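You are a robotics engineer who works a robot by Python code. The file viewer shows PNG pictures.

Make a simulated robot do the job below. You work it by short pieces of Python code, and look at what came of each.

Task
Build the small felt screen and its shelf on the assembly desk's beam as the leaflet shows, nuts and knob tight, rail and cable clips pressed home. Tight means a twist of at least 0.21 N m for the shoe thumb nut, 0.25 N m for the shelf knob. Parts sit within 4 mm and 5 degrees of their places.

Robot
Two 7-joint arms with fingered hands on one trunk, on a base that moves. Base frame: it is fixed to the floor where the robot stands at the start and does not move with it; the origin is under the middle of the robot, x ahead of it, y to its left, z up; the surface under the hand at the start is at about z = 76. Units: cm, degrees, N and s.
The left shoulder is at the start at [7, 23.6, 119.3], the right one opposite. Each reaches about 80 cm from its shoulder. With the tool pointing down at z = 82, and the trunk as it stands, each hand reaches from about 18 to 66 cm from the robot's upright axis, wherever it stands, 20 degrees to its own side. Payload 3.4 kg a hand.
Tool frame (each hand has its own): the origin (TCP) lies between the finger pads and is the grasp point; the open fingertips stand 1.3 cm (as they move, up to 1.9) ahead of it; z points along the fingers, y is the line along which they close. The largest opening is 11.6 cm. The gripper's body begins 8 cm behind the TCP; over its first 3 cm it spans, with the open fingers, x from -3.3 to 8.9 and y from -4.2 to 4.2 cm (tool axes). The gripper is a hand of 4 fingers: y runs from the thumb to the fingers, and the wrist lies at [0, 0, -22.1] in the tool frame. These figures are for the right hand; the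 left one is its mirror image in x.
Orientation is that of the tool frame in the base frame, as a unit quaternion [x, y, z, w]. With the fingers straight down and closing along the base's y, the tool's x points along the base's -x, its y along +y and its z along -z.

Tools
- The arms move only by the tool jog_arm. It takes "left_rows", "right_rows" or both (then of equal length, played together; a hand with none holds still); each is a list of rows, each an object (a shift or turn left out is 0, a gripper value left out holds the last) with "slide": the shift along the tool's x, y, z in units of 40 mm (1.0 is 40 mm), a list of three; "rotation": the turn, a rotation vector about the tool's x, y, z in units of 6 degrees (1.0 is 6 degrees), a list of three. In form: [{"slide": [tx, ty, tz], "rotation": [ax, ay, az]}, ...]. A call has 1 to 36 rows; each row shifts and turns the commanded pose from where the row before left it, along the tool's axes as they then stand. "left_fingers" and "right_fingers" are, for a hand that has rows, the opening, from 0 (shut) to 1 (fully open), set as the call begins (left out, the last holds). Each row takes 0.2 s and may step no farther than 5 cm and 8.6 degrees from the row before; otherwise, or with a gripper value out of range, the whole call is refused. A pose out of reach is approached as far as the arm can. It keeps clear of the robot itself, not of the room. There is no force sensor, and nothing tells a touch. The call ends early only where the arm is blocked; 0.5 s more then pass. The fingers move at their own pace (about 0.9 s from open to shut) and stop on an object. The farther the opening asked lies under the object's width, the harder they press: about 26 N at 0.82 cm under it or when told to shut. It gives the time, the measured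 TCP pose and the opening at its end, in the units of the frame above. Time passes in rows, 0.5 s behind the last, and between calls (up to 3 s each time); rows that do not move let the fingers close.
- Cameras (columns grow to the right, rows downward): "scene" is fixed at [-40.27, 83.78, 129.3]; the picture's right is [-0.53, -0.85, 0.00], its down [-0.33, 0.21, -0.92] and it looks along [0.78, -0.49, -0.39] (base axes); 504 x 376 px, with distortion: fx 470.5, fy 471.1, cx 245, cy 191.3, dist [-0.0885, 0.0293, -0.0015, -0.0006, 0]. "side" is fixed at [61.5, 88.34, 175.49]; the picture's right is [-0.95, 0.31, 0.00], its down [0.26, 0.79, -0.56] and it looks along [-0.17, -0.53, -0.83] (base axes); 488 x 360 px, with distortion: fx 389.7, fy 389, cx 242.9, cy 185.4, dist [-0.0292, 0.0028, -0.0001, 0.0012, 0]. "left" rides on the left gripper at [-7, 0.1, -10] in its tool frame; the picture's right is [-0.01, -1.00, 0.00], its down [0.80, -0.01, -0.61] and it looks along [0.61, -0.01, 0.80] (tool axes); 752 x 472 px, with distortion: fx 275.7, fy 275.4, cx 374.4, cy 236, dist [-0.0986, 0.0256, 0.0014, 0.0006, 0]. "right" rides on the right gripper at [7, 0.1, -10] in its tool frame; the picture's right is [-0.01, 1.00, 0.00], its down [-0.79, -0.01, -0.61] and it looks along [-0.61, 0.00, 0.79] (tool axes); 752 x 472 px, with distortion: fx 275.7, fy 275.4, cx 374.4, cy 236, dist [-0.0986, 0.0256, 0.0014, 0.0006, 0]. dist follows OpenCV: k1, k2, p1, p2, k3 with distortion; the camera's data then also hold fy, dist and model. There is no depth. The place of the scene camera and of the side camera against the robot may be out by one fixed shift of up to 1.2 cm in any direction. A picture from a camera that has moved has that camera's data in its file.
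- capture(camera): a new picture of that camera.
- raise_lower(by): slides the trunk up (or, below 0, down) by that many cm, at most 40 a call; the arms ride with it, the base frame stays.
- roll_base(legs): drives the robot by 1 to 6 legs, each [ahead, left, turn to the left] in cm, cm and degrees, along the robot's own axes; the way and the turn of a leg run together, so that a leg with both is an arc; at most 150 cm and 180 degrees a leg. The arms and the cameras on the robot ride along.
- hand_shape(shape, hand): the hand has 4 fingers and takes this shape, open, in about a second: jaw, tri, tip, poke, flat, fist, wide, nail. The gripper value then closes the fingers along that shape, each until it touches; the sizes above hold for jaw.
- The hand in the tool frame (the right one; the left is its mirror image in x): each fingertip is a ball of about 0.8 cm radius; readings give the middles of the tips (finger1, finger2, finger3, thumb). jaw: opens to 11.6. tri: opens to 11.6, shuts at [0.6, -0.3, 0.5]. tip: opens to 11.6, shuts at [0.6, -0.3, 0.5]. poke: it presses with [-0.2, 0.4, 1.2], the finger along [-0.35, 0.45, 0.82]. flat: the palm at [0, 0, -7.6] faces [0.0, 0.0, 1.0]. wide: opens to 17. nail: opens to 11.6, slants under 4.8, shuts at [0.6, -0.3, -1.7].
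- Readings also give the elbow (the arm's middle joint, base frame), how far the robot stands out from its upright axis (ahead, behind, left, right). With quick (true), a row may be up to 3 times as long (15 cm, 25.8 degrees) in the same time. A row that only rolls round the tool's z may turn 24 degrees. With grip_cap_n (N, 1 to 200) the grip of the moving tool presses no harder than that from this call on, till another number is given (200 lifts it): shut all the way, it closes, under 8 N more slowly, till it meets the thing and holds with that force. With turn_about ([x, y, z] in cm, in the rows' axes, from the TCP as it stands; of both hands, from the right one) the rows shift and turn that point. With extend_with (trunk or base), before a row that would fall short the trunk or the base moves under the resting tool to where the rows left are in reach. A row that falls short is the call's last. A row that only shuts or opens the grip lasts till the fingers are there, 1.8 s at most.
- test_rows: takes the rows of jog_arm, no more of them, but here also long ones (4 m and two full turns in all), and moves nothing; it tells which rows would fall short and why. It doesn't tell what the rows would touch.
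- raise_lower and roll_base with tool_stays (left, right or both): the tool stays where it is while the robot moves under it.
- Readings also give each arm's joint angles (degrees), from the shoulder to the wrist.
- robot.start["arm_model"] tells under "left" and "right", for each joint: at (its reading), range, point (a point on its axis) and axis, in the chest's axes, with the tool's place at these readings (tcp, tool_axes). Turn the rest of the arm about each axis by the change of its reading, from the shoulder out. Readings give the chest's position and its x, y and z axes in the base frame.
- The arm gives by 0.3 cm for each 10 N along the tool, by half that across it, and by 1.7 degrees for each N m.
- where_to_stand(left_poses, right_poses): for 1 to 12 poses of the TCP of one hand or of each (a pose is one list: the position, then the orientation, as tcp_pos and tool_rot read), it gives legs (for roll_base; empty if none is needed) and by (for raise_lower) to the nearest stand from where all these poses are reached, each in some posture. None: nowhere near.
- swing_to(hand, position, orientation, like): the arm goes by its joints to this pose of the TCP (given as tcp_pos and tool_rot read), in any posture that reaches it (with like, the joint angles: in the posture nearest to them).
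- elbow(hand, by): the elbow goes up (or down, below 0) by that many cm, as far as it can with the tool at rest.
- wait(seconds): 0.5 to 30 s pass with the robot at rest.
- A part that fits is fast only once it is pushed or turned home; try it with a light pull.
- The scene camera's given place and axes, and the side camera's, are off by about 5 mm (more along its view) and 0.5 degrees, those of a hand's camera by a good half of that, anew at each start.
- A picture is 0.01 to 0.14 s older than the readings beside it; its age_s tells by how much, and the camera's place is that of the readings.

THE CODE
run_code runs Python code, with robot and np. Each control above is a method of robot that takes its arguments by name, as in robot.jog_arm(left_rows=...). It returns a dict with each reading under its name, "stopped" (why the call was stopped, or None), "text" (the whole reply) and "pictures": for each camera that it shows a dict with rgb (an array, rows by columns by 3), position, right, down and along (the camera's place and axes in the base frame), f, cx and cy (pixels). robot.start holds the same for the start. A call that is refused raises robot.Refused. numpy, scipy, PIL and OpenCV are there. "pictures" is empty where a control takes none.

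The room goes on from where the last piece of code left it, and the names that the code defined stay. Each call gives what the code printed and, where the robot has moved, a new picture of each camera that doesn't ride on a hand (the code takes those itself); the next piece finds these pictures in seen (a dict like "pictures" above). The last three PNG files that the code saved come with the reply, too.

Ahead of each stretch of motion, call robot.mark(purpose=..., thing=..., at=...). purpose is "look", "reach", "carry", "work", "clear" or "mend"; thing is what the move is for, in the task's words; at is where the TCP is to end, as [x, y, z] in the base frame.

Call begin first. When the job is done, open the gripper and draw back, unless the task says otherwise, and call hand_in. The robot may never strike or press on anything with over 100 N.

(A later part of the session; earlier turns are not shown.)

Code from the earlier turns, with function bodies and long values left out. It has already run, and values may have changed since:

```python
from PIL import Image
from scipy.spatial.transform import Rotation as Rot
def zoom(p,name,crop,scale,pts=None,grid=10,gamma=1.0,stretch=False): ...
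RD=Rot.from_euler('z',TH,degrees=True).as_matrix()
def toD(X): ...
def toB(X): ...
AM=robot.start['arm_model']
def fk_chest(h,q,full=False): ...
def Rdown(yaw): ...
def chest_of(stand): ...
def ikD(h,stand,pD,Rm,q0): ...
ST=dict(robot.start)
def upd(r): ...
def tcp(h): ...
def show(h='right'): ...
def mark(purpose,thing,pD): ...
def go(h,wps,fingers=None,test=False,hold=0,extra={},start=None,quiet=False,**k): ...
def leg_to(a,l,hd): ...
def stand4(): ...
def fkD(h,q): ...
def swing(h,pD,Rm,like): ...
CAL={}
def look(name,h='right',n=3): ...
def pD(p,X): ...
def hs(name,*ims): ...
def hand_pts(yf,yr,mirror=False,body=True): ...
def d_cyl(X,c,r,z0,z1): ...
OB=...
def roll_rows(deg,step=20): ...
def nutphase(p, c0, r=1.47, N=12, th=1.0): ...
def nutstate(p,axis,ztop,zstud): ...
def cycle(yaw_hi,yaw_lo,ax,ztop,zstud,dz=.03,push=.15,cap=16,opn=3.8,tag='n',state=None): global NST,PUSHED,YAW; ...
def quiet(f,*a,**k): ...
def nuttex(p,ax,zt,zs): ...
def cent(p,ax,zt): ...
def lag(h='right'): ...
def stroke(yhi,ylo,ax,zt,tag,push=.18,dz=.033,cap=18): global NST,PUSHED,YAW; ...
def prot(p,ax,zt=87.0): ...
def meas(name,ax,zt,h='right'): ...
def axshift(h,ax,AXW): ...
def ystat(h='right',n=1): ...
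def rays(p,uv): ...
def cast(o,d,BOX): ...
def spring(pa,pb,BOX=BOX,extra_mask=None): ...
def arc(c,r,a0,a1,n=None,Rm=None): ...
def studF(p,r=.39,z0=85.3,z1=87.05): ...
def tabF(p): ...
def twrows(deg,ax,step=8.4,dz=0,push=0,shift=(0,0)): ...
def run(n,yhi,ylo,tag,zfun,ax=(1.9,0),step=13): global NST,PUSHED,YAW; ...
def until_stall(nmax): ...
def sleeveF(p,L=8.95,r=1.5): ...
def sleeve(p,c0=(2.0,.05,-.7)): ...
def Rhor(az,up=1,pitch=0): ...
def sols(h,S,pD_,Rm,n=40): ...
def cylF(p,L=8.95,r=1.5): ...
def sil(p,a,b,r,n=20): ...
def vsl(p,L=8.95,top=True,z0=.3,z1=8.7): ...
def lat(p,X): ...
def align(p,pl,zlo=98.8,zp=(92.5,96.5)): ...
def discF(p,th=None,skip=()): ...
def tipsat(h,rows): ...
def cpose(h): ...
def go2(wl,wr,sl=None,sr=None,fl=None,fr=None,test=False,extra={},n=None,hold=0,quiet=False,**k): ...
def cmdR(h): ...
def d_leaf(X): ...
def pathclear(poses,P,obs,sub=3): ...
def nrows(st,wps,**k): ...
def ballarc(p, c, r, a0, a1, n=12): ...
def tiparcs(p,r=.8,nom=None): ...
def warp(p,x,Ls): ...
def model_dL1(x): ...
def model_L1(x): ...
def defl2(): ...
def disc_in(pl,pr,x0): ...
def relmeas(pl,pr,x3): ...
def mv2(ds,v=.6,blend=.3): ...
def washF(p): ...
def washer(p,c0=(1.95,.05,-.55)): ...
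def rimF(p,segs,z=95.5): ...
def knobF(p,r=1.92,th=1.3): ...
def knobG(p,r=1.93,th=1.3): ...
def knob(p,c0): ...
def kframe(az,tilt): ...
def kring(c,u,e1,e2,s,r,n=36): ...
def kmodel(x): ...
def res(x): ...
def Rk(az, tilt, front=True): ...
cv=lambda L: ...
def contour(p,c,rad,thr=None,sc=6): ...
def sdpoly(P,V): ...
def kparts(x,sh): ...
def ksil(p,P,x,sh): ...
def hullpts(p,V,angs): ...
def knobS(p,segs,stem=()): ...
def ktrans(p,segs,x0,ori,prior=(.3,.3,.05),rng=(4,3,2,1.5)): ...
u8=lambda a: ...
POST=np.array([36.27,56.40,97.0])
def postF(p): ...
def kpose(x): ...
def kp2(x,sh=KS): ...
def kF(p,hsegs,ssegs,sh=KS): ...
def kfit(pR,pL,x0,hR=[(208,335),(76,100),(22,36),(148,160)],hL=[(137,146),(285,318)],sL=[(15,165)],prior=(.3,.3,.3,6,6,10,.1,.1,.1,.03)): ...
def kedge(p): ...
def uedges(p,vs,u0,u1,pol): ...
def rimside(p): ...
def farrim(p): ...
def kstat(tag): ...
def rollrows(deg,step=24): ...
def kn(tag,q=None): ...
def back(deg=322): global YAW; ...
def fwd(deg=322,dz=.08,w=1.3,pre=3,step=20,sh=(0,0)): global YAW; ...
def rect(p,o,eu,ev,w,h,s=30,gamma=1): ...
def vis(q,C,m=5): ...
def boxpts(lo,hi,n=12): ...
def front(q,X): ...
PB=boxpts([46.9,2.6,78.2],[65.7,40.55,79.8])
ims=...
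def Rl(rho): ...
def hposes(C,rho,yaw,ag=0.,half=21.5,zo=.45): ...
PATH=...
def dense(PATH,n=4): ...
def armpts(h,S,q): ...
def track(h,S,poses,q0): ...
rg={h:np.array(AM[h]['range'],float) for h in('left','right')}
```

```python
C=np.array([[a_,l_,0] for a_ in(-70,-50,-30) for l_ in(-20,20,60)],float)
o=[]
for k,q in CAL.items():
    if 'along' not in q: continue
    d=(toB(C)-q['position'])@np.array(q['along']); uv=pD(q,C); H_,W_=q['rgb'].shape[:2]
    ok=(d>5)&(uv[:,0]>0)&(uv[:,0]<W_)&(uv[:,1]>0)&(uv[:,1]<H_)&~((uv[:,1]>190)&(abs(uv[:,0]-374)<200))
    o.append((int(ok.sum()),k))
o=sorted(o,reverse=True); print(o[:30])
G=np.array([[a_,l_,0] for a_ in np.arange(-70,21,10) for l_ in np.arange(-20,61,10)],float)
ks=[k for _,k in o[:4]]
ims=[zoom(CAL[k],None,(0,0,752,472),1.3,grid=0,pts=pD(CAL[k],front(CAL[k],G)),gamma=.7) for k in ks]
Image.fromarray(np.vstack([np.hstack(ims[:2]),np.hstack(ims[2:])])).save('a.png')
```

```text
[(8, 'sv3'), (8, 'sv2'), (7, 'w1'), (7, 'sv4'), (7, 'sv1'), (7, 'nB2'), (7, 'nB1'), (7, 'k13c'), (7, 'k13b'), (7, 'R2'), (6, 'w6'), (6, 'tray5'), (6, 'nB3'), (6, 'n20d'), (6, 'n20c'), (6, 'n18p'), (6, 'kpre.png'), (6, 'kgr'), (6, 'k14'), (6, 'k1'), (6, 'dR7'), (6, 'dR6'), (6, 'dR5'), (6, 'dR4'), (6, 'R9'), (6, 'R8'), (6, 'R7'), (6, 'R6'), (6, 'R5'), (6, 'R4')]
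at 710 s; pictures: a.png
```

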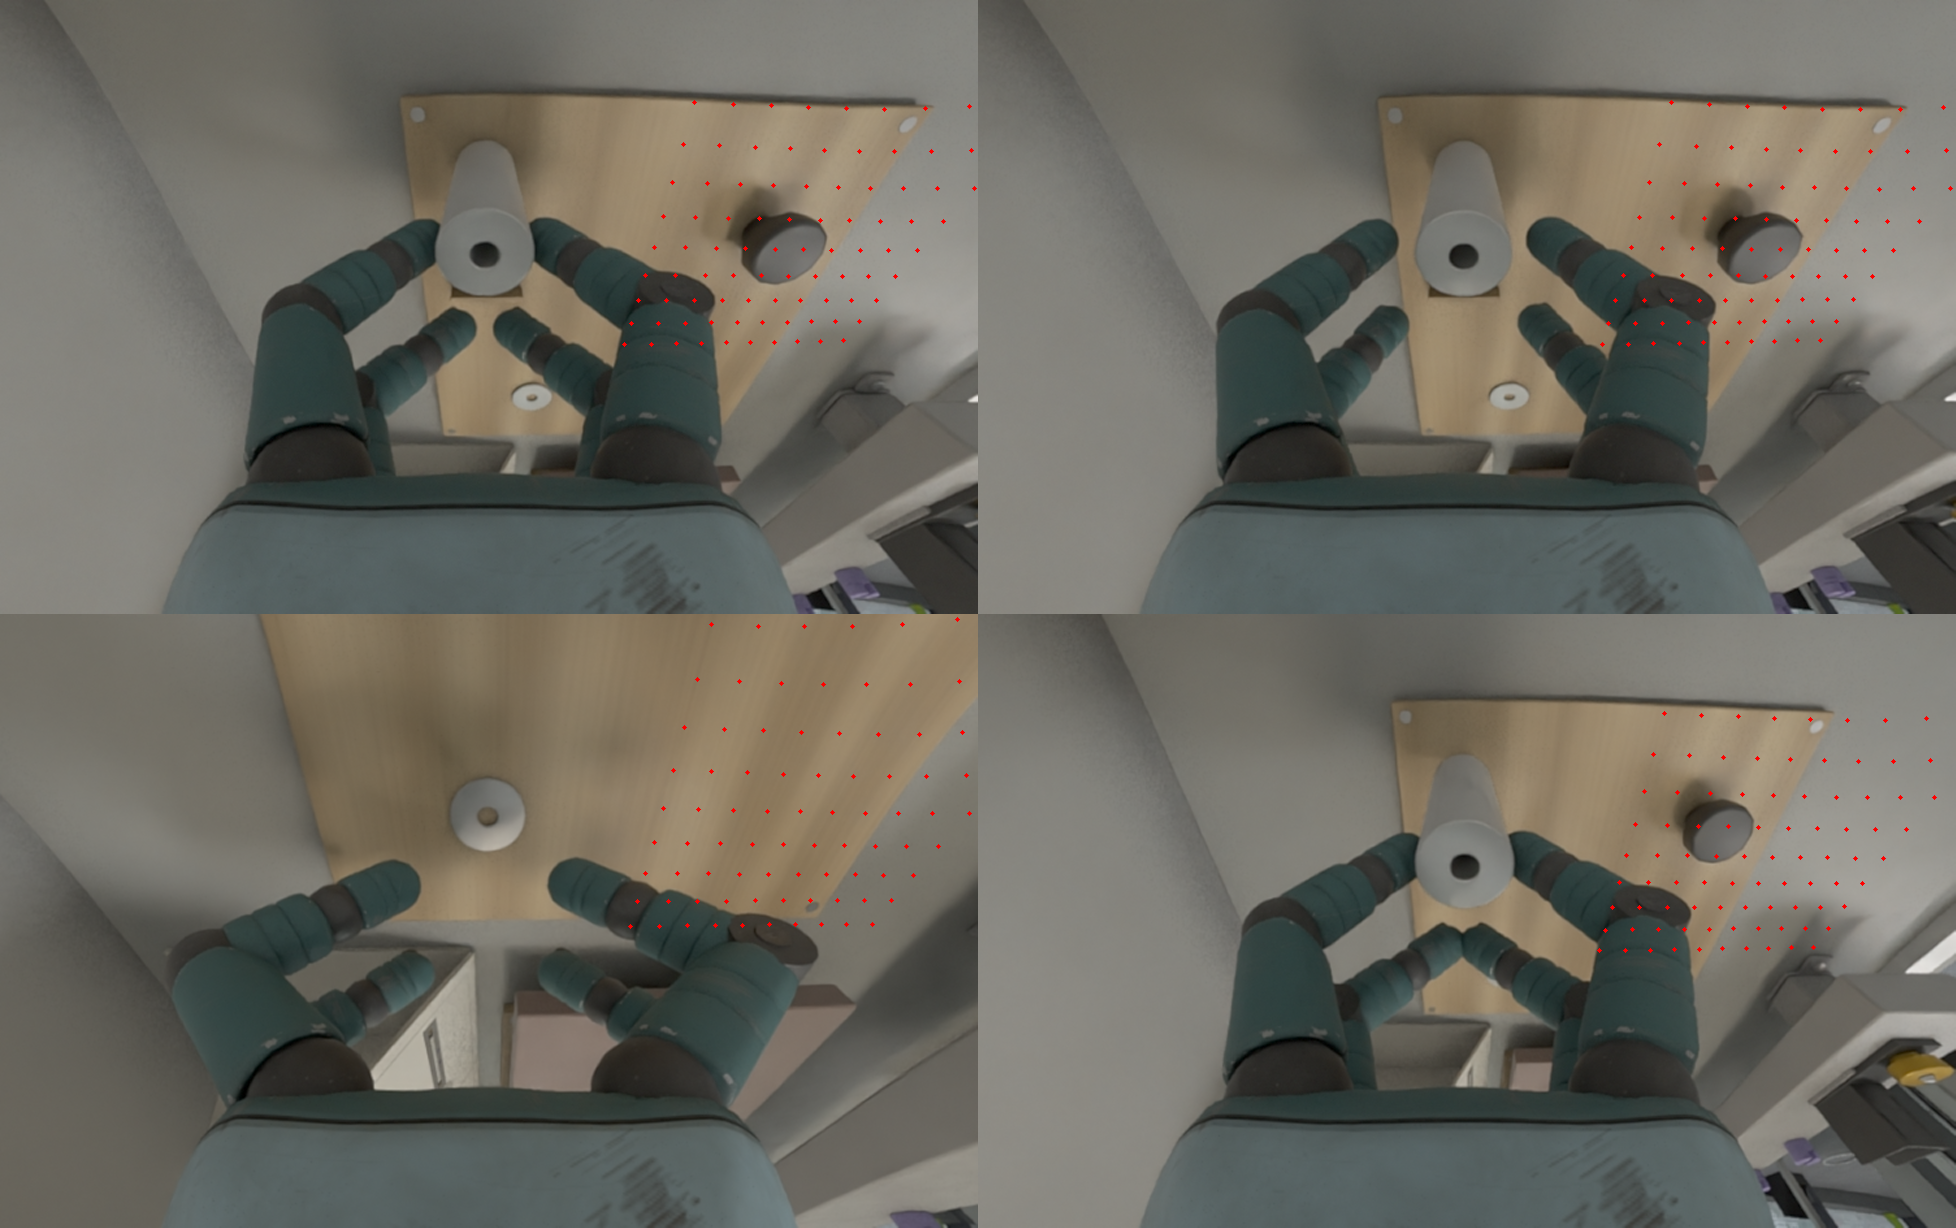

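```python
ks=['k13c','n20d','k1','R7']
ims=[zoom(CAL[k],None,(0,0,752,472),1.3,grid=0,pts=pD(CAL[k],front(CAL[k],G)),gamma=.7) for k in ks]
Image.fromarray(np.vstack([np.hstack(ims[:2]),np.hstack(ims[2:])])).save('a.png')
ks=['L0','L1','L2','L3']
ims=[zoom(CAL[k],None,(0,0,752,472),1.3,grid=0,pts=pD(CAL[k],front(CAL[k],G)),gamma=.7) for k in ks]
Image.fromarray(np.vstack([np.hstack(ims[:2]),np.hstack(ims[2:])])).save('b.png')
```

```text
at 710 s; pictures: a.png, b.png
```

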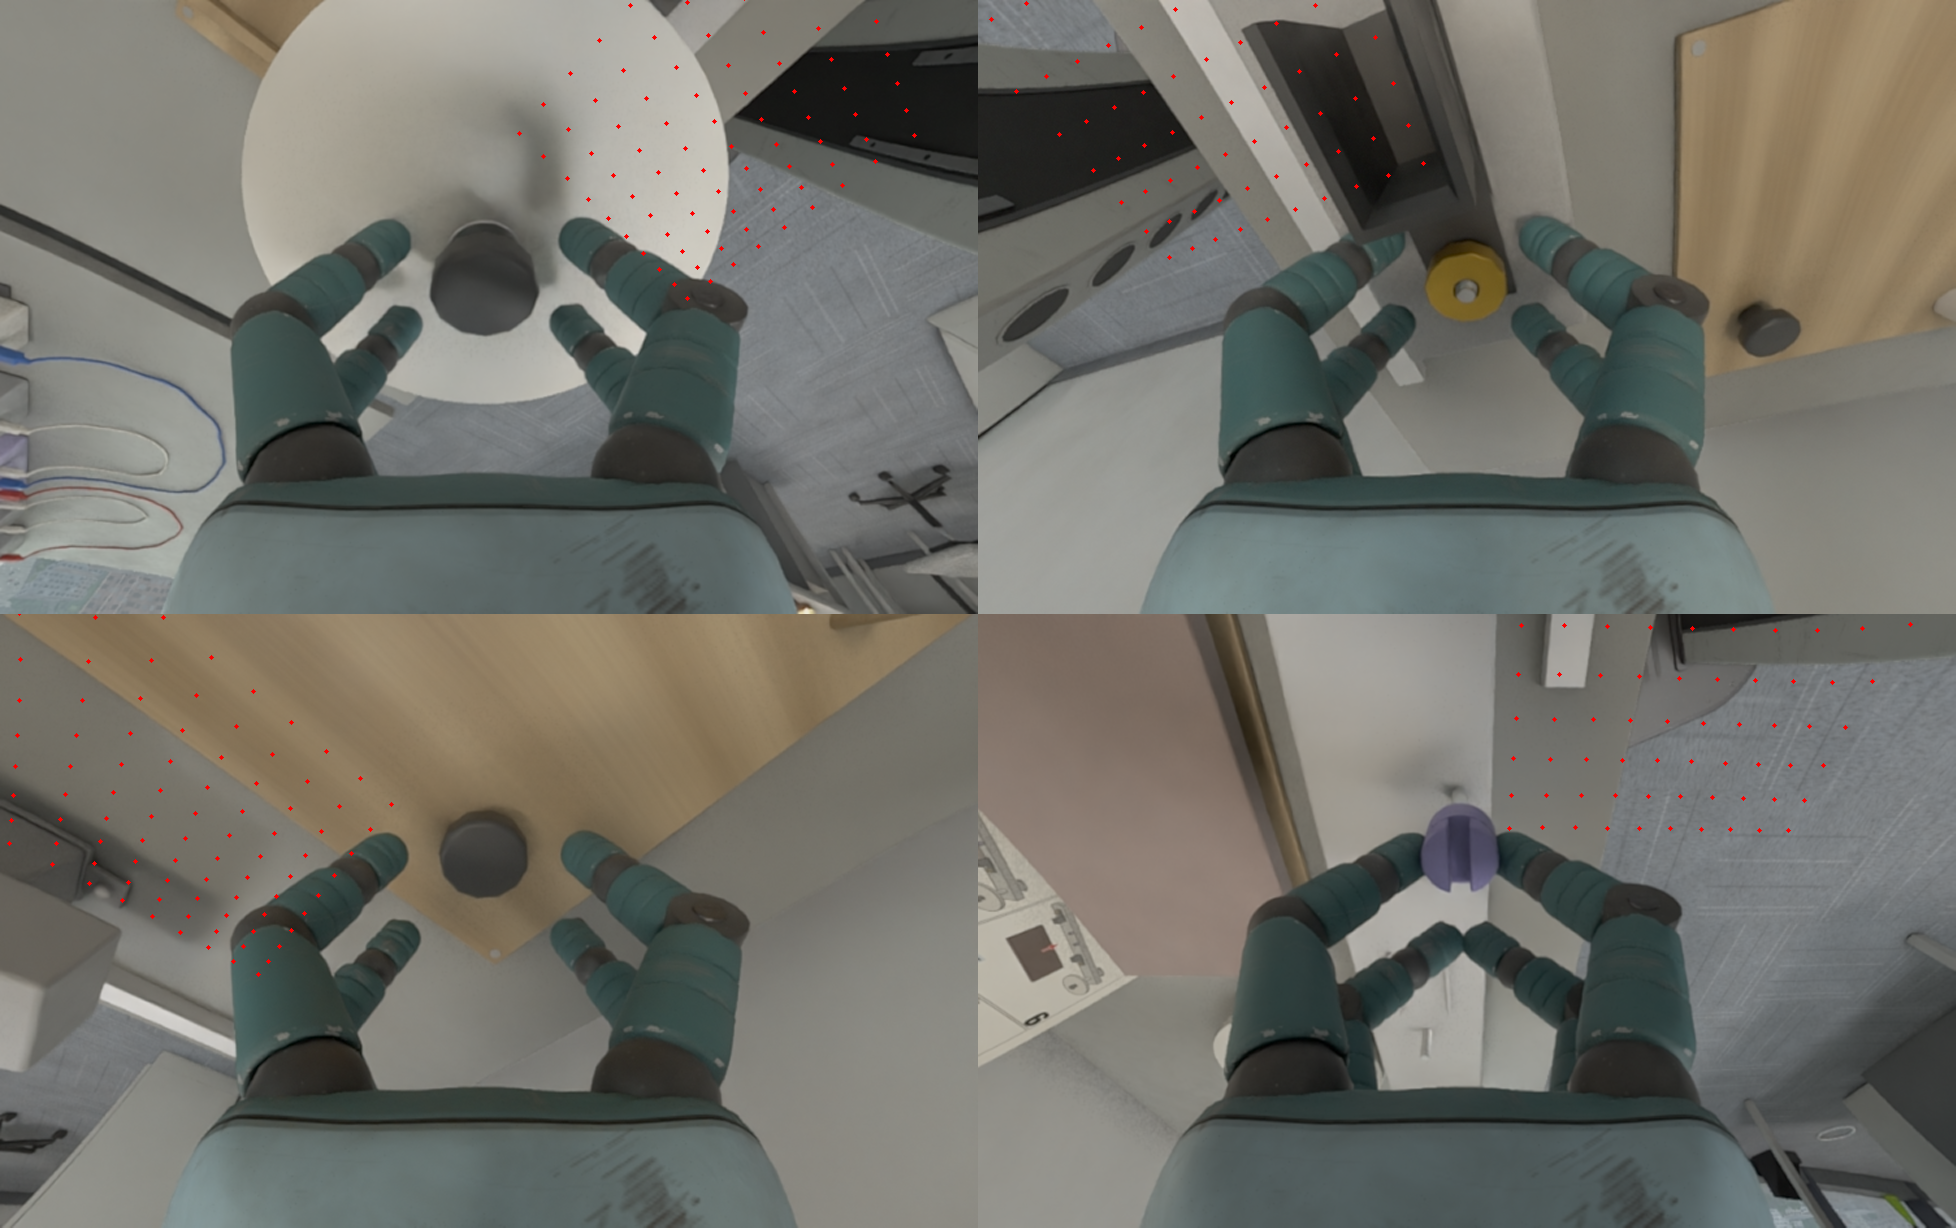

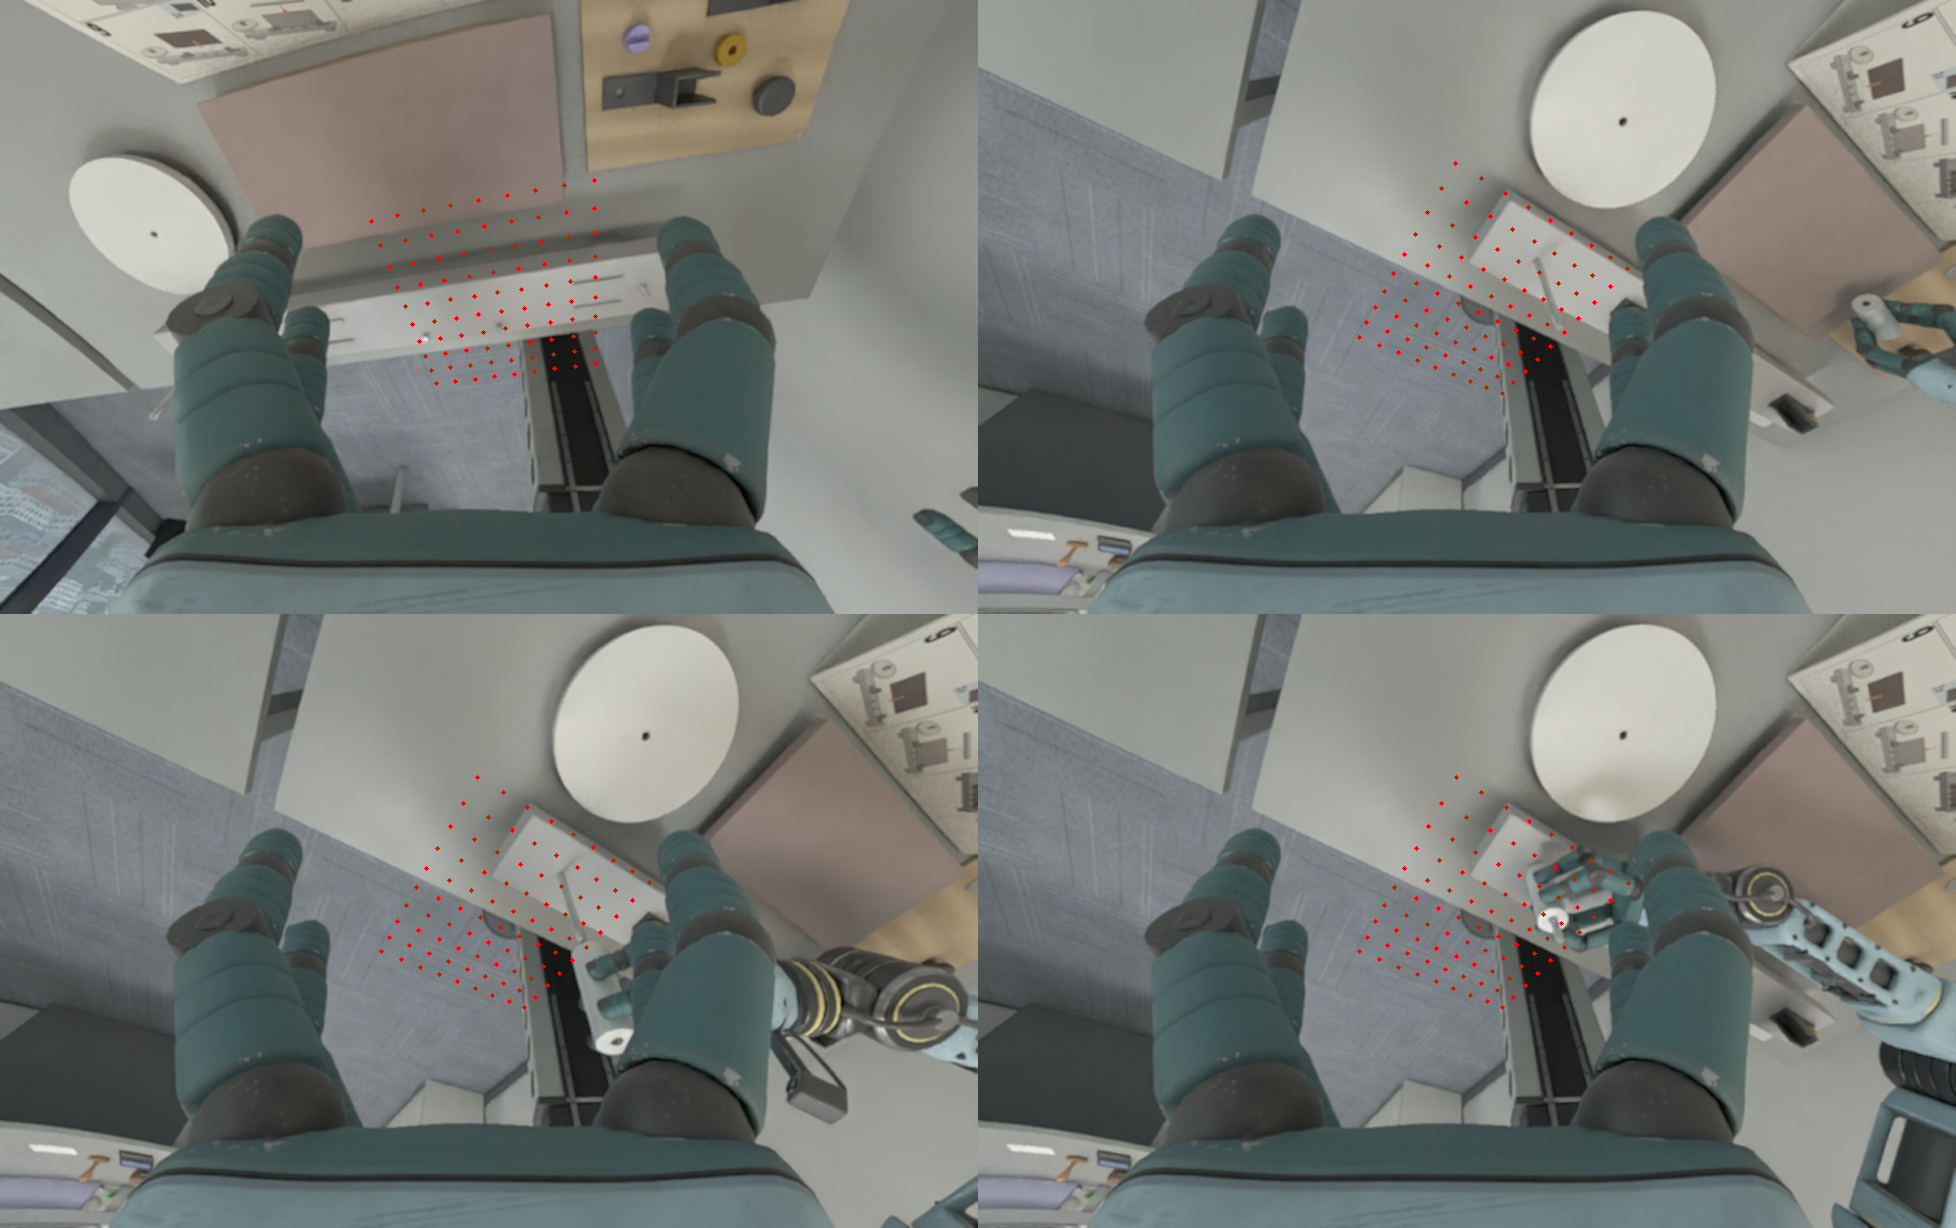

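```python
def fullpath(a1,a2,l0=19.7,zc=119.7):
    S1=(a1,l0,0,zc); S2=(a2,l0,0,zc); d=a2-a1
    P1=[((56.3,21.58,79),0),((56.3,21.3,83),0),((56.3,17.9,94),0)]
    P2=[((56.3+d,17.9,94),0),((56.3+d+(36.3-56.3-d)*.5,17.9,100),45),((36.3,17.9,101.7),90),((36.3,17.9,94.8),90)]
    return (S1,P1),(S2,P2)
for a1,a2,zc in((2,-22,119.7),(2,-28,119.7),(0,-26,114),(4,-24,124)):
  for yaw in(90,-90):
    (S1,P1),(S2,P2)=fullpath(a1,a2,zc=zc)
    for i,h in enumerate(('left','right')):
        q0=[75,30,-90,60,85,-72,30 if yaw<0 else -150]
        tr=track(h,S1,[hposes(C,r_,yaw)[i] for C,r_ in dense(P1,3)],q0)
        tr2=track(h,S2,[hposes(C,r_,yaw)[i] for C,r_ in dense(P2,8)],tr[-1][0])
        Q=np.array([t[0] for t in tr+tr2]); mg=np.minimum(Q-rg[h][:,0],rg[h][:,1]-Q).min(0)
        print(a1,a2,zc,yaw,h,np.round(Q[0]).astype(int),np.round(tr[-1][0]).astype(int),np.round(Q[-1]).astype(int),'err %.2f'%max(t[1] for t in tr+tr2),'marg',round(mg.min()),'min|q6|',round(abs(Q[:,5]).min()),'el',np.round(tr[0][2]),np.round(tr2[-1][2]))
```

```text
2 -22 119.7 90 left [  71   36  -94   68   81  -71 -145] [  85   38  -89   80   87  -88 -138] [  59   51 -101  108  -43  -69  -62] err 0.00 marg 19 min|q6| 65 el [ 31.  57. 112.] [  1.  63. 109.]
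2 -22 119.7 90 right [  72   31  -94   68   80  -71 -141] [  85   42  -89   81   87  -88 -142] [ 55  57 -97 109 -46 -64 -60] err 0.00 marg 18 min|q6| 59 el [ 32. -16. 112.] [ -1. -25. 110.]
2 -22 119.7 -90 left [ 71  36 -94  68  81 -71  35] [ 85  38 -89  80  87 -88  42] [  59   51 -101  108  -43  -69  118] err 0.00 marg 19 min|q6| 65 el [ 31.  57. 112.] [  1.  63. 109.]
2 -22 119.7 -90 right [ 72  31 -94  68  80 -71  39] [ 85  42 -89  81  87 -88  38] [ 56  57 -97 109 -46 -64 120] err 0.00 marg 18 min|q6| 59 el [ 32. -16. 112.] [ -1. -25. 110.]
2 -28 119.7 90 left [  71   36  -94   68   81  -71 -145] [  85   38  -89   80   87  -88 -138] [ 59  45 -96  95 -41 -60 -61] err 0.00 marg 27 min|q6| 59 el [ 31.  57. 112.] [ -3.  61. 109.]
2 -28 119.7 90 right [  72   31  -94   68   80  -71 -141] [  85   42  -89   81   87  -88 -142] [ 56  50 -92  96 -45 -56 -60] err 0.00 marg 27 min|q6| 54 el [ 32. -16. 112.] [ -5. -23. 109.]
2 -28 119.7 -90 left [ 71  36 -94  68  81 -71  35] [ 85  38 -89  80  87 -88  42] [ 59  45 -96  95 -41 -60 119] err 0.00 marg 27 min|q6| 59 el [ 31.  57. 112.] [ -3.  61. 109.]
2 -28 119.7 -90 right [ 72  31 -94  68  80 -71  39] [ 85  42 -89  81  87 -88  38] [ 56  50 -92  96 -45 -56 120] err 0.00 marg 27 min|q6| 54 el [ 32. -16. 112.] [ -5. -23. 109.]
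0 -26 114 90 left [  77   35  -92   68   84  -77 -147] [  91   34  -87   73   90  -94 -141] [ 65  52 -96 109 -34 -63 -69] err 0.00 marg 21 min|q6| 62 el [ 30.  57. 109.] [ -2.  63. 106.]
0 -26 114 90 right [  77   31  -92   67   83  -78 -143] [  91   38  -87   74   90  -94 -145] [ 62  58 -92 109 -36 -58 -67] err 0.00 marg 21 min|q6| 56 el [ 31. -16. 108.] [ -4. -26. 106.]
0 -26 114 -90 left [ 77  35 -92  68  84 -77  33] [ 91  34 -87  73  90 -94  39] [ 65  52 -96 109 -34 -63 111] err 0.00 marg 21 min|q6| 62 el [ 30.  57. 109.] [ -2.  63. 106.]
0 -26 114 -90 right [ 77  31 -92  67  83 -78  37] [ 91  38 -87  74  90 -94  35] [ 62  58 -92 109 -36 -58 113] err 0.00 marg 21 min|q6| 56 el [ 31. -15. 108.] [ -4. -26. 106.]
4 -24 124 90 left [  67   36  -96   69   79  -66 -144] [  81   40  -91   85   84  -83 -135] [  55   45 -100   96  -47  -66  -57] err 0.00 marg 24 min|q6| 62 el [ 33.  57. 115.] [ -0.  61. 111.]
4 -24 124 90 right [  67   31  -96   68   78  -67 -139] [  81   45  -91   86   84  -83 -139] [ 51  51 -96  97 -51 -62 -54] err 0.00 marg 23 min|q6| 56 el [ 34. -16. 114.] [ -2. -23. 112.]
4 -24 124 -90 left [ 67  36 -96  69  79 -66  36] [ 81  40 -91  85  84 -83  45] [  55   45 -100   96  -47  -66  123] err 0.00 marg 24 min|q6| 62 el [ 33.  57. 115.] [ -0.  61. 111.]
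4 -24 124 -90 right [ 67  31 -96  68  78 -67  41] [ 81  45 -91  86  84 -83  41] [ 51  51 -96  97 -51 -62 126] err 0.00 marg 23 min|q6| 56 el [ 34. -16. 114.] [ -2. -23. 112.]
at 710 s; pictures: none, as the robot has not moved
```

```python
s=cpose('right'); tgt=s[0]+[0,0,7.5]
mark('clear','shelf knob',tgt)
go('right',[(tgt,s[1])],start=s,v=2.5,fingers=4.2/11.6)
leg=leg_to(2.5,21.6,0); print(leg)
mark('reach','felt panel',[57.8,-0.9,90])
upd(robot.roll_base(legs=[leg])); print(stand4()); show('left'); show('right')
```

```text
right t 711.3 pD [ 36.16  56.47 105.86] rpy [  0.47   0.04 130.85] w 4.25 q [94.3, -7.0, -79.3, 76.4, -88.1, 101.0, 73.1] elbow [ 45.25  27.82 122.25] chest z 119.73
[-6.03167917809248, -2.808809937858447, -29.725864107431384]
(np.float64(2.588044501930921), np.float64(21.541244756420767), np.float64(-0.57413589256862), 119.63)
left t 713.3 pD [ 41.81  51.88 104.92] rpy [ 0.18  0.14 93.25] w 5.46 q [101.4, 77.2, -87.8, 121.8, -80.7, 100.0, 49.6] elbow [ 18.71  71.38 121.29] chest z 119.63
right t 713.3 pD [ 42.59  33.38 105.66] rpy [  0.35   0.1  100.22] w 4.25 q [94.3, -7.1, -79.3, 76.3, -88.2, 100.9, 73.0] elbow [ 35.77   3.88 122.11] chest z 119.63
at 713 s; pictures: scene, side
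```

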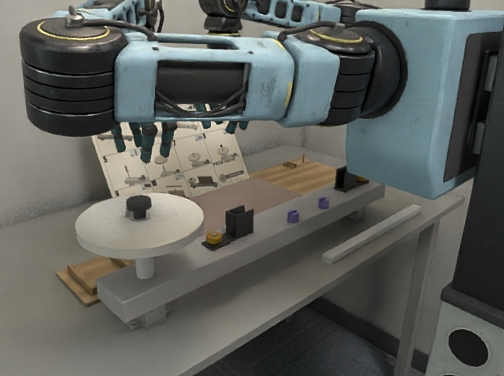

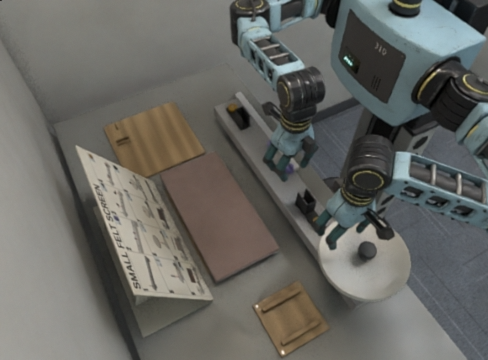

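```python
qR=look('pR0',n=6); qL=look('pL0','left',n=6)
ims=[zoom(q,None,(0,0,752,472),1.3,grid=0,pts=pD(q,front(q,PB)),gamma=.8) for q in(qL,qR)]
hs('a.png',*ims)
S=stand4(); TG={'right':np.array([57.8,-1.0,90]),'left':np.array([57.8,44.1,92])}; QG={}
for h in('right','left'):
    q1,e,el=ikD(h,S,TG[h],Rdown(-90),[80,34,-95,72,85,-80,37]); QG[h]=q1; q0=np.array(ST[h+'_joint angles']); print(h,np.round(q1),e,el)
    A=tcp(h)[0]; B=TG[h]
    for f in np.linspace(0,1,9):
        T,Rm,P_=fkD(h,q0*(1-f)+q1*f); t=np.clip((T-A)@(B-A)/((B-A)@(B-A)),0,1); print('  ',np.round(T),round(np.linalg.norm(A+t*(B-A)-T)),np.round(P_[3]))
```

```text
right [ 83.  38. -93.  75.  87. -82.  37.] 8.553649975315843e-05 [ 32.14 -16.79 116.71]
   [ 42.  33. 106.] 0 [ 36.   4. 122.]
   [ 39.  40. 107.] 7 [ 36.   2. 122.]
   [ 41.  44. 114.] 13 [ 37.  -1. 121.]
   [ 50.  44. 120.] 20 [ 37.  -4. 120.]
   [ 62.  39. 122.] 26 [ 36.  -6. 119.]
   [ 72.  28. 117.] 30 [ 36.  -9. 119.]
   [ 76.  16. 106.] 26 [ 35. -12. 118.]
   [70.  6. 96.] 14 [ 34. -14. 117.]
   [58. -1. 90.] 0 [ 32. -16. 117.]
left [ 85.  40. -92.  78.  87. -84.  38.] 0.00015996986481239955 [ 32.26  60.39 117.55]
   [ 41.  52. 105.] 0 [ 19.  72. 121.]
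   [ 44.  40. 107.] 11 [ 21.  71. 121.]
   [ 48.  32. 114.] 22 [ 23.  70. 121.]
   [ 56.  29. 121.] 30 [ 25.  69. 121.]
   [ 65.  32. 123.] 33 [ 27.  67. 120.]
   [ 73.  38. 118.] 30 [ 28.  66. 120.]
   [ 74.  43. 108.] 23 [ 30.  64. 119.]
   [69. 45. 97.] 12 [ 31.  63. 118.]
   [58. 44. 92.] 0 [ 33.  61. 117.]
at 713 s; pictures: a.png
```

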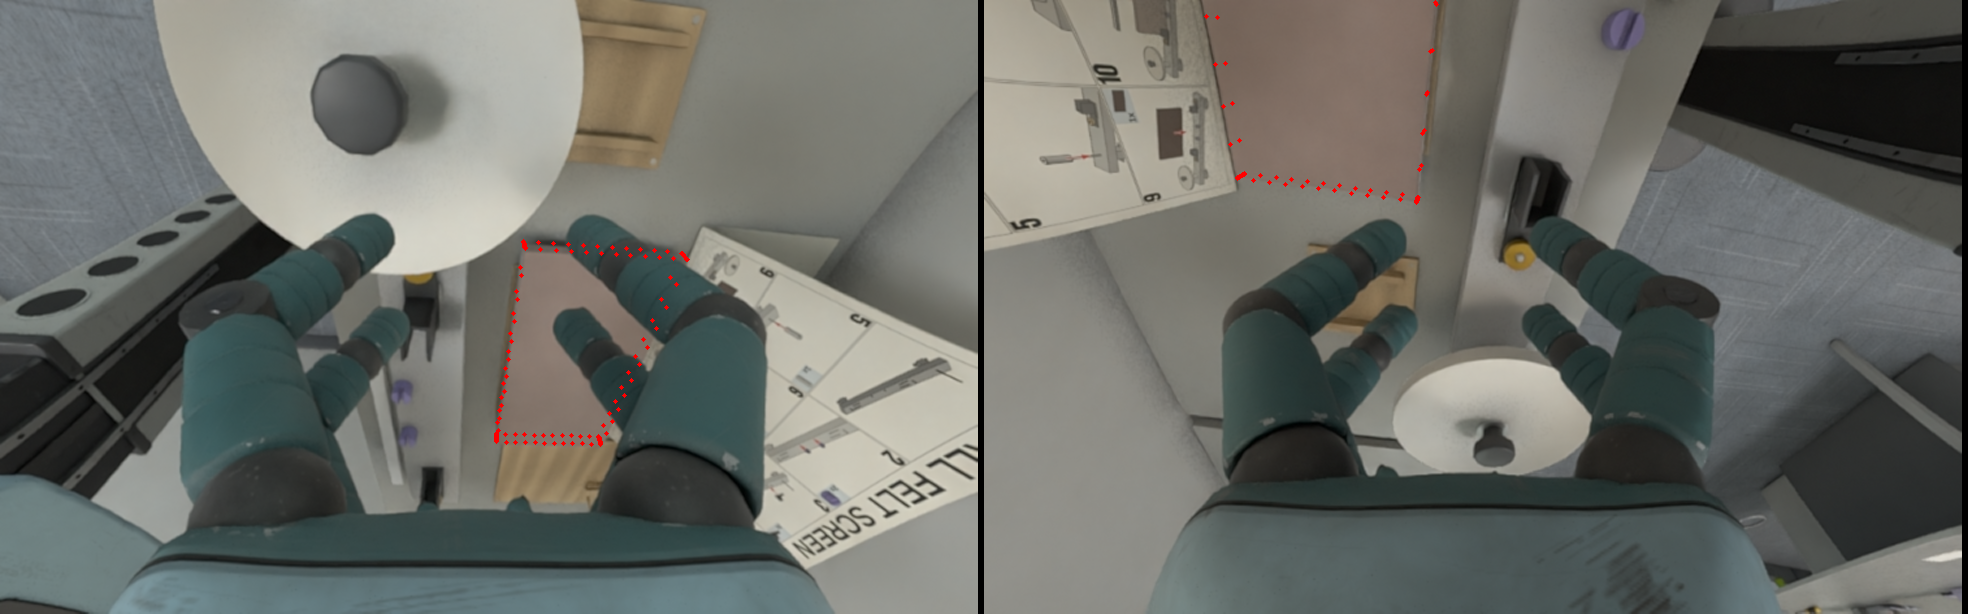

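```python
QI={'right':np.array([87,36,-91,75,-80,35,62.]),'left':np.array([89,40,-91,78,-75,35,47.])}
W={}
for h in('right','left'):
    q0=np.array(ST[h+'_joint angles']); W[h]=[]
    for f in(.33,.66,1):
        T,Rm,P_=fkD(h,q0*(1-f)+QI[h]*f); W[h].append((T,Rm)); print(h,np.round(T),np.round(P_[3]),np.round(RD.T@Rm[:,2],2))
    A=W[h][-1][0]; B=TG[h]
    for f in np.linspace(0,1,7):
        T,Rm,P_=fkD(h,QI[h]*(1-f)+QG[h]*f); t=np.clip((T-A)@(B-A)/((B-A)@(B-A)),0,1); print('    ',np.round(T),round(np.linalg.norm(A+t*(B-A)-T)),np.round(P_[3]))
go2(W['left'],W['right'],v=3.5,w=7.5,test=True);
```

```text
right [ 52.  31. 104.] [ 37.  -3. 121.] [ 0.05  0.32 -0.95]
right [ 61.  25. 103.] [ 36.  -9. 120.] [ 0.25  0.53 -0.81]
right [ 70.  14. 103.] [ 33. -16. 118.] [ 0.54  0.58 -0.61]
     [ 70.  14. 103.] 0 [ 33. -16. 118.]
     [ 72.  16. 110.] 7 [ 33. -16. 118.]
     [ 76.  13. 114.] 12 [ 33. -16. 118.]
     [ 79.   5. 111.] 15 [ 32. -16. 118.]
     [ 78.  -1. 103.] 15 [ 32. -16. 117.]
     [70. -3. 94.] 10 [ 32. -16. 117.]
     [58. -1. 90.] 0 [ 32. -16. 117.]
left [ 51.  44. 104.] [ 24.  69. 121.] [ 0.15 -0.29 -0.95]
left [ 61.  37. 104.] [ 29.  65. 121.] [ 0.33 -0.5  -0.8 ]
left [ 70.  30. 105.] [ 33.  61. 119.] [ 0.53 -0.62 -0.58]
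     [ 70.  30. 105.] 0 [ 33.  61. 119.]
     [ 72.  28. 112.] 8 [ 33.  61. 119.]
     [ 76.  32. 116.] 13 [ 33.  61. 119.]
     [ 79.  39. 113.] 15 [ 33.  61. 118.]
     [ 78.  45. 105.] 16 [ 33.  61. 118.]
     [70. 47. 96.] 11 [ 33.  61. 118.]
     [58. 44. 92.] 0 [ 33.  61. 117.]
13 every row is in reach
left fingertips at the last pose, as now bent (base frame): [[60.3, 41.9, 102.5], [60.8, 39.5, 105.4], [66.2, 43.5, 107.8], [65.6, 46.0, 104.9]]
right fingertips at the last pose, as now bent (base frame): [[63.9, 27.0, 100.7], [64.3, 29.3, 103.7], [69.6, 27.1, 104.7], [69.1, 24.6, 101.9]]
at 713 s; pictures: scene, side
```

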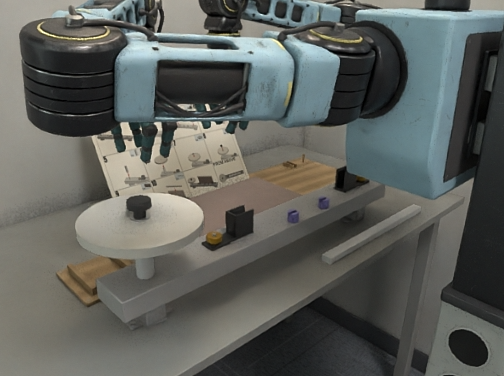

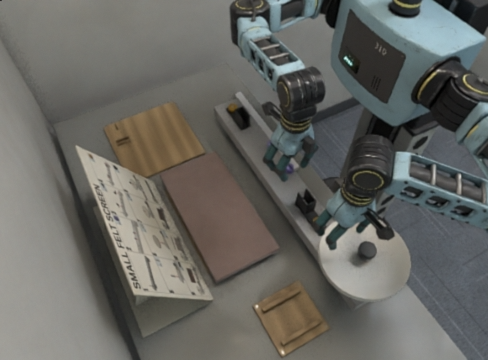

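```python
TG={'right':np.array([50.5,-2.0,98]),'left':np.array([50.5,44.5,101])}
def leafd(X):
    A=np.array([68.2,76.4]);B=np.array([82.6,102.5]); d=B-A; P2=X[:,[0,2]]; t=np.clip((P2-A)@d/(d@d),0,1); e=np.linalg.norm(P2-(A+t[:,None]*d),axis=1); return np.hypot(e,np.maximum(0,np.maximum(2-X[:,1],X[:,1]-43.5)))
OB['leaf2']=leafd; OB['knob']=lambda X:d_cyl(X,POST[:2],2.1,95.4,98.7)
HP={h:hand_pts(3.3,3.3,h=='left') for h in('left','right')}
def handX(h,T,Rm): return T+toD(HP[h][:,:3]@Rm.T),HP[h][:,3]
def hh(pl,pr):
    A,ra=handX('left',*pl);B,rb=handX('right',*pr); return (np.linalg.norm(A[:,None]-B[None],axis=2)-ra[:,None]-rb[None]).min()
for h in('right','left'):
    QG[h],e,el=ikD(h,S,TG[h],Rdown(-90),[88,45,-90,88,88,-88,42]); QI[h]=QG[h].copy(); QI[h][4:]=[-80,36,60 if h=='right' else 47]; QI[h][0]+=3; QI[h][1]+=4
    q0=np.array(ST[h+'_joint angles']); W[h]=[fkD(h,q0*(1-f)+QI[h]*f)[:2] for f in(.33,.66,1)]; print(h,np.round(QG[h]),[np.round(w[0]) for w in W[h]])
    A=W[h][-1][0]; B=TG[h]; sw=[]
    for f in np.linspace(0,1,9):
        T,Rm,P_=fkD(h,QI[h]*(1-f)+QG[h]*f); t=np.clip((T-A)@(B-A)/((B-A)@(B-A)),0,1); sw.append((T,Rm)); print('    ',np.round(T),round(np.linalg.norm(A+t*(B-A)-T)),np.round(P_[3]))
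    print(pathclear([tcp(h)]+W[h]+sw,HP[h],['leaf2','shelf','knob','panel'])); W[h+'sw']=sw
print([round(hh(a,b),1) for a,b in zip(W['left'],W['right'])],[round(hh(W['left'][-1],b),1) for b in W['rightsw']])
go2(W['left'],W['right'],v=3.5,w=7.5,test=True);
```

```text
right [ 90.  52. -89. 100.  90. -91.  47.] [array([ 51.,  28., 106.]), array([ 58.,  21., 107.]), array([ 63.,  10., 110.])]
     [ 63.  10. 110.] 0 [ 26. -23. 121.]
     [ 63.  13. 116.] 7 [ 27. -23. 121.]
     [ 66.  13. 122.] 12 [ 27. -23. 120.]
     [ 69.   9. 124.] 15 [ 27. -23. 120.]
     [ 72.   4. 121.] 15 [ 27. -22. 120.]
     [ 72.  -1. 115.] 14 [ 27. -22. 120.]
     [ 68.  -3. 107.] 13 [ 27. -22. 120.]
     [ 60.  -3. 101.] 8 [ 28. -22. 120.]
     [51. -2. 98.] 0 [ 28. -22. 120.]
{'leaf2': (12.96, 9), 'shelf': (15.85, 0), 'knob': (21.75, 0), 'panel': (16.6, 11)}
left [ 93.  54. -87. 101.  92. -94.  48.] [array([ 49.,  45., 106.]), array([ 57.,  39., 109.]), array([ 63.,  33., 114.])]
     [ 63.  33. 114.] 0 [ 27.  67. 121.]
     [ 63.  30. 121.] 7 [ 27.  67. 121.]
     [ 65.  31. 126.] 12 [ 27.  67. 121.]
     [ 69.  35. 128.] 15 [ 28.  66. 121.]
     [ 72.  40. 125.] 15 [ 28.  66. 121.]
     [ 72.  44. 119.] 15 [ 28.  66. 121.]
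     [ 68.  46. 110.] 13 [ 28.  66. 121.]
     [ 61.  46. 104.] 8 [ 28.  66. 121.]
     [ 51.  45. 101.] 0 [ 29.  66. 120.]
{'leaf2': (14.33, 9), 'shelf': (5.72, 11), 'knob': (6.39, 0), 'panel': (19.5, 11)}
[np.float64(10.7), np.float64(11.1), np.float64(16.2)] [np.float64(16.2), np.float64(13.3), np.float64(15.0), np.float64(19.8), np.float64(21.5), np.float64(22.5), np.float64(23.2), np.float64(23.7), np.float64(24.5)]
12 every row is in reach
left fingertips at the last pose, as now bent (base frame): [[53.7, 44.2, 110.9], [53.4, 41.6, 113.6], [58.5, 44.8, 117.3], [58.7, 47.5, 114.6]]
right fingertips at the last pose, as now bent (base frame): [[57.5, 21.3, 107.6], [57.3, 23.6, 110.7], [62.6, 21.8, 112.3], [62.7, 19.4, 109.4]]
at 713 s; pictures: scene, side
```

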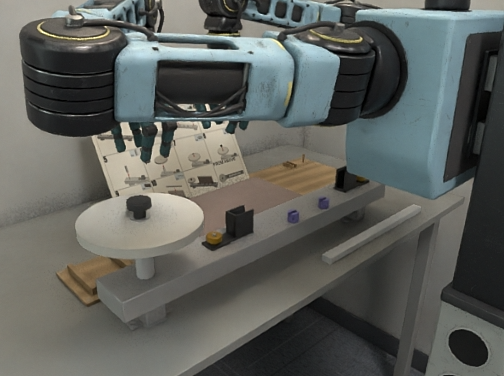

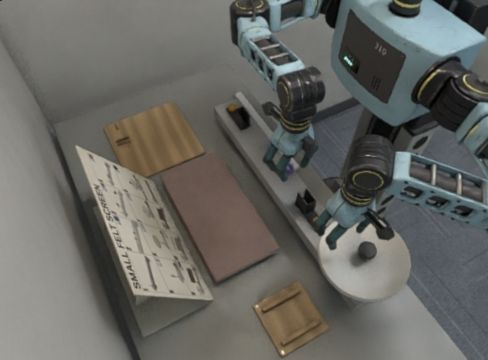

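```python
mark('reach','felt panel',[57.8,-0.9,79.2])
go2(W['left'],W['right'],v=3.5,w=7.5,fl=4.2,fr=4.2)
for h in('right','left'):
    try: swing(h,TG[h],Rdown(-90),QG[h])
    except robot.Refused as e: print(h,'refused',e); break
```

```text
left t 716.9 pD [ 63.29  33.36 114.37] rpy [-46.53  44.59  74.95] w 4.1 q [91.0, 58.3, -81.0, 102.1, -82.2, 38.9, 47.7] elbow [ 26.93  67.01 120.41] chest z 119.44
right t 716.9 pD [ 62.88   9.56 110.27] rpy [-28.49 -51.63  82.88] w 4.25 q [68.4, 52.0, -57.5, 101.1, -94.7, 50.1, 62.7] elbow [ 26.9  -22.18 114.  ] chest z 119.44
right t 721.0 pD [50.48 -1.92 98.01] rpy [  0.05   0.48 -89.78] w 4.28 q [85.2, 53.5, -83.4, 101.7, 87.9, -93.0, 47.2] elbow [ 27.47 -22.62 118.65] chest z 119.86
left t 724.5 pD [ 50.5   44.48 101.03] rpy [  0.09   0.07 -90.01] w 4.15 q [88.7, 54.2, -83.2, 103.0, 90.5, -95.7, 49.4] elbow [ 28.27  65.58 120.05] chest z 120.29
at 724 s; pictures: scene, side
```

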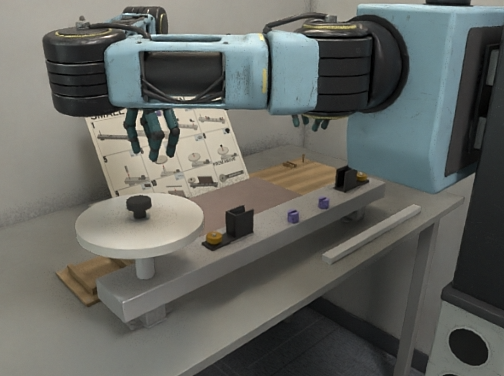

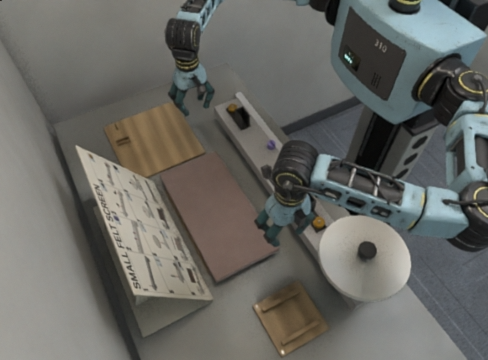

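```python
qR1=look('pR1',n=6); qL1=look('pL1','left',n=6)
R0_=Rdown(-90)
wl=[(np.array([57.8,44.1,87.0]),R0_)]; wr=[(np.array([57.8,-1.0,87.0]),R0_)]
go2(wl,wr,v=3.0)
qR2=look('pR2',n=6); qL2=look('pL2','left',n=6)
ims=[zoom(q,None,(0,0,752,472),1.3,grid=0,pts=pD(q,front(q,PB)),gamma=.8) for q in(qL1,qR1,qL2,qR2)]
Image.fromarray(np.vstack([np.hstack(ims[:2]),np.hstack(ims[2:])])).save('a.png')
```

```text
left t 726.5 pD [57.8  44.09 87.07] rpy [ -0.23   0.1  -90.26] w 4.15 q [77.5, 39.7, -90.5, 76.6, 82.5, -79.6, 38.2] elbow [ 32.31  60.36 115.21] chest z 120.29
right t 726.5 pD [57.88 -1.1  87.11] rpy [ -0.16   0.02 -89.85] w 4.28 q [75.8, 37.5, -87.4, 74.1, 80.9, -81.1, 36.2] elbow [ 31.63 -16.7  114.11] chest z 120.29
at 727 s; pictures: scene, side, a.png
```

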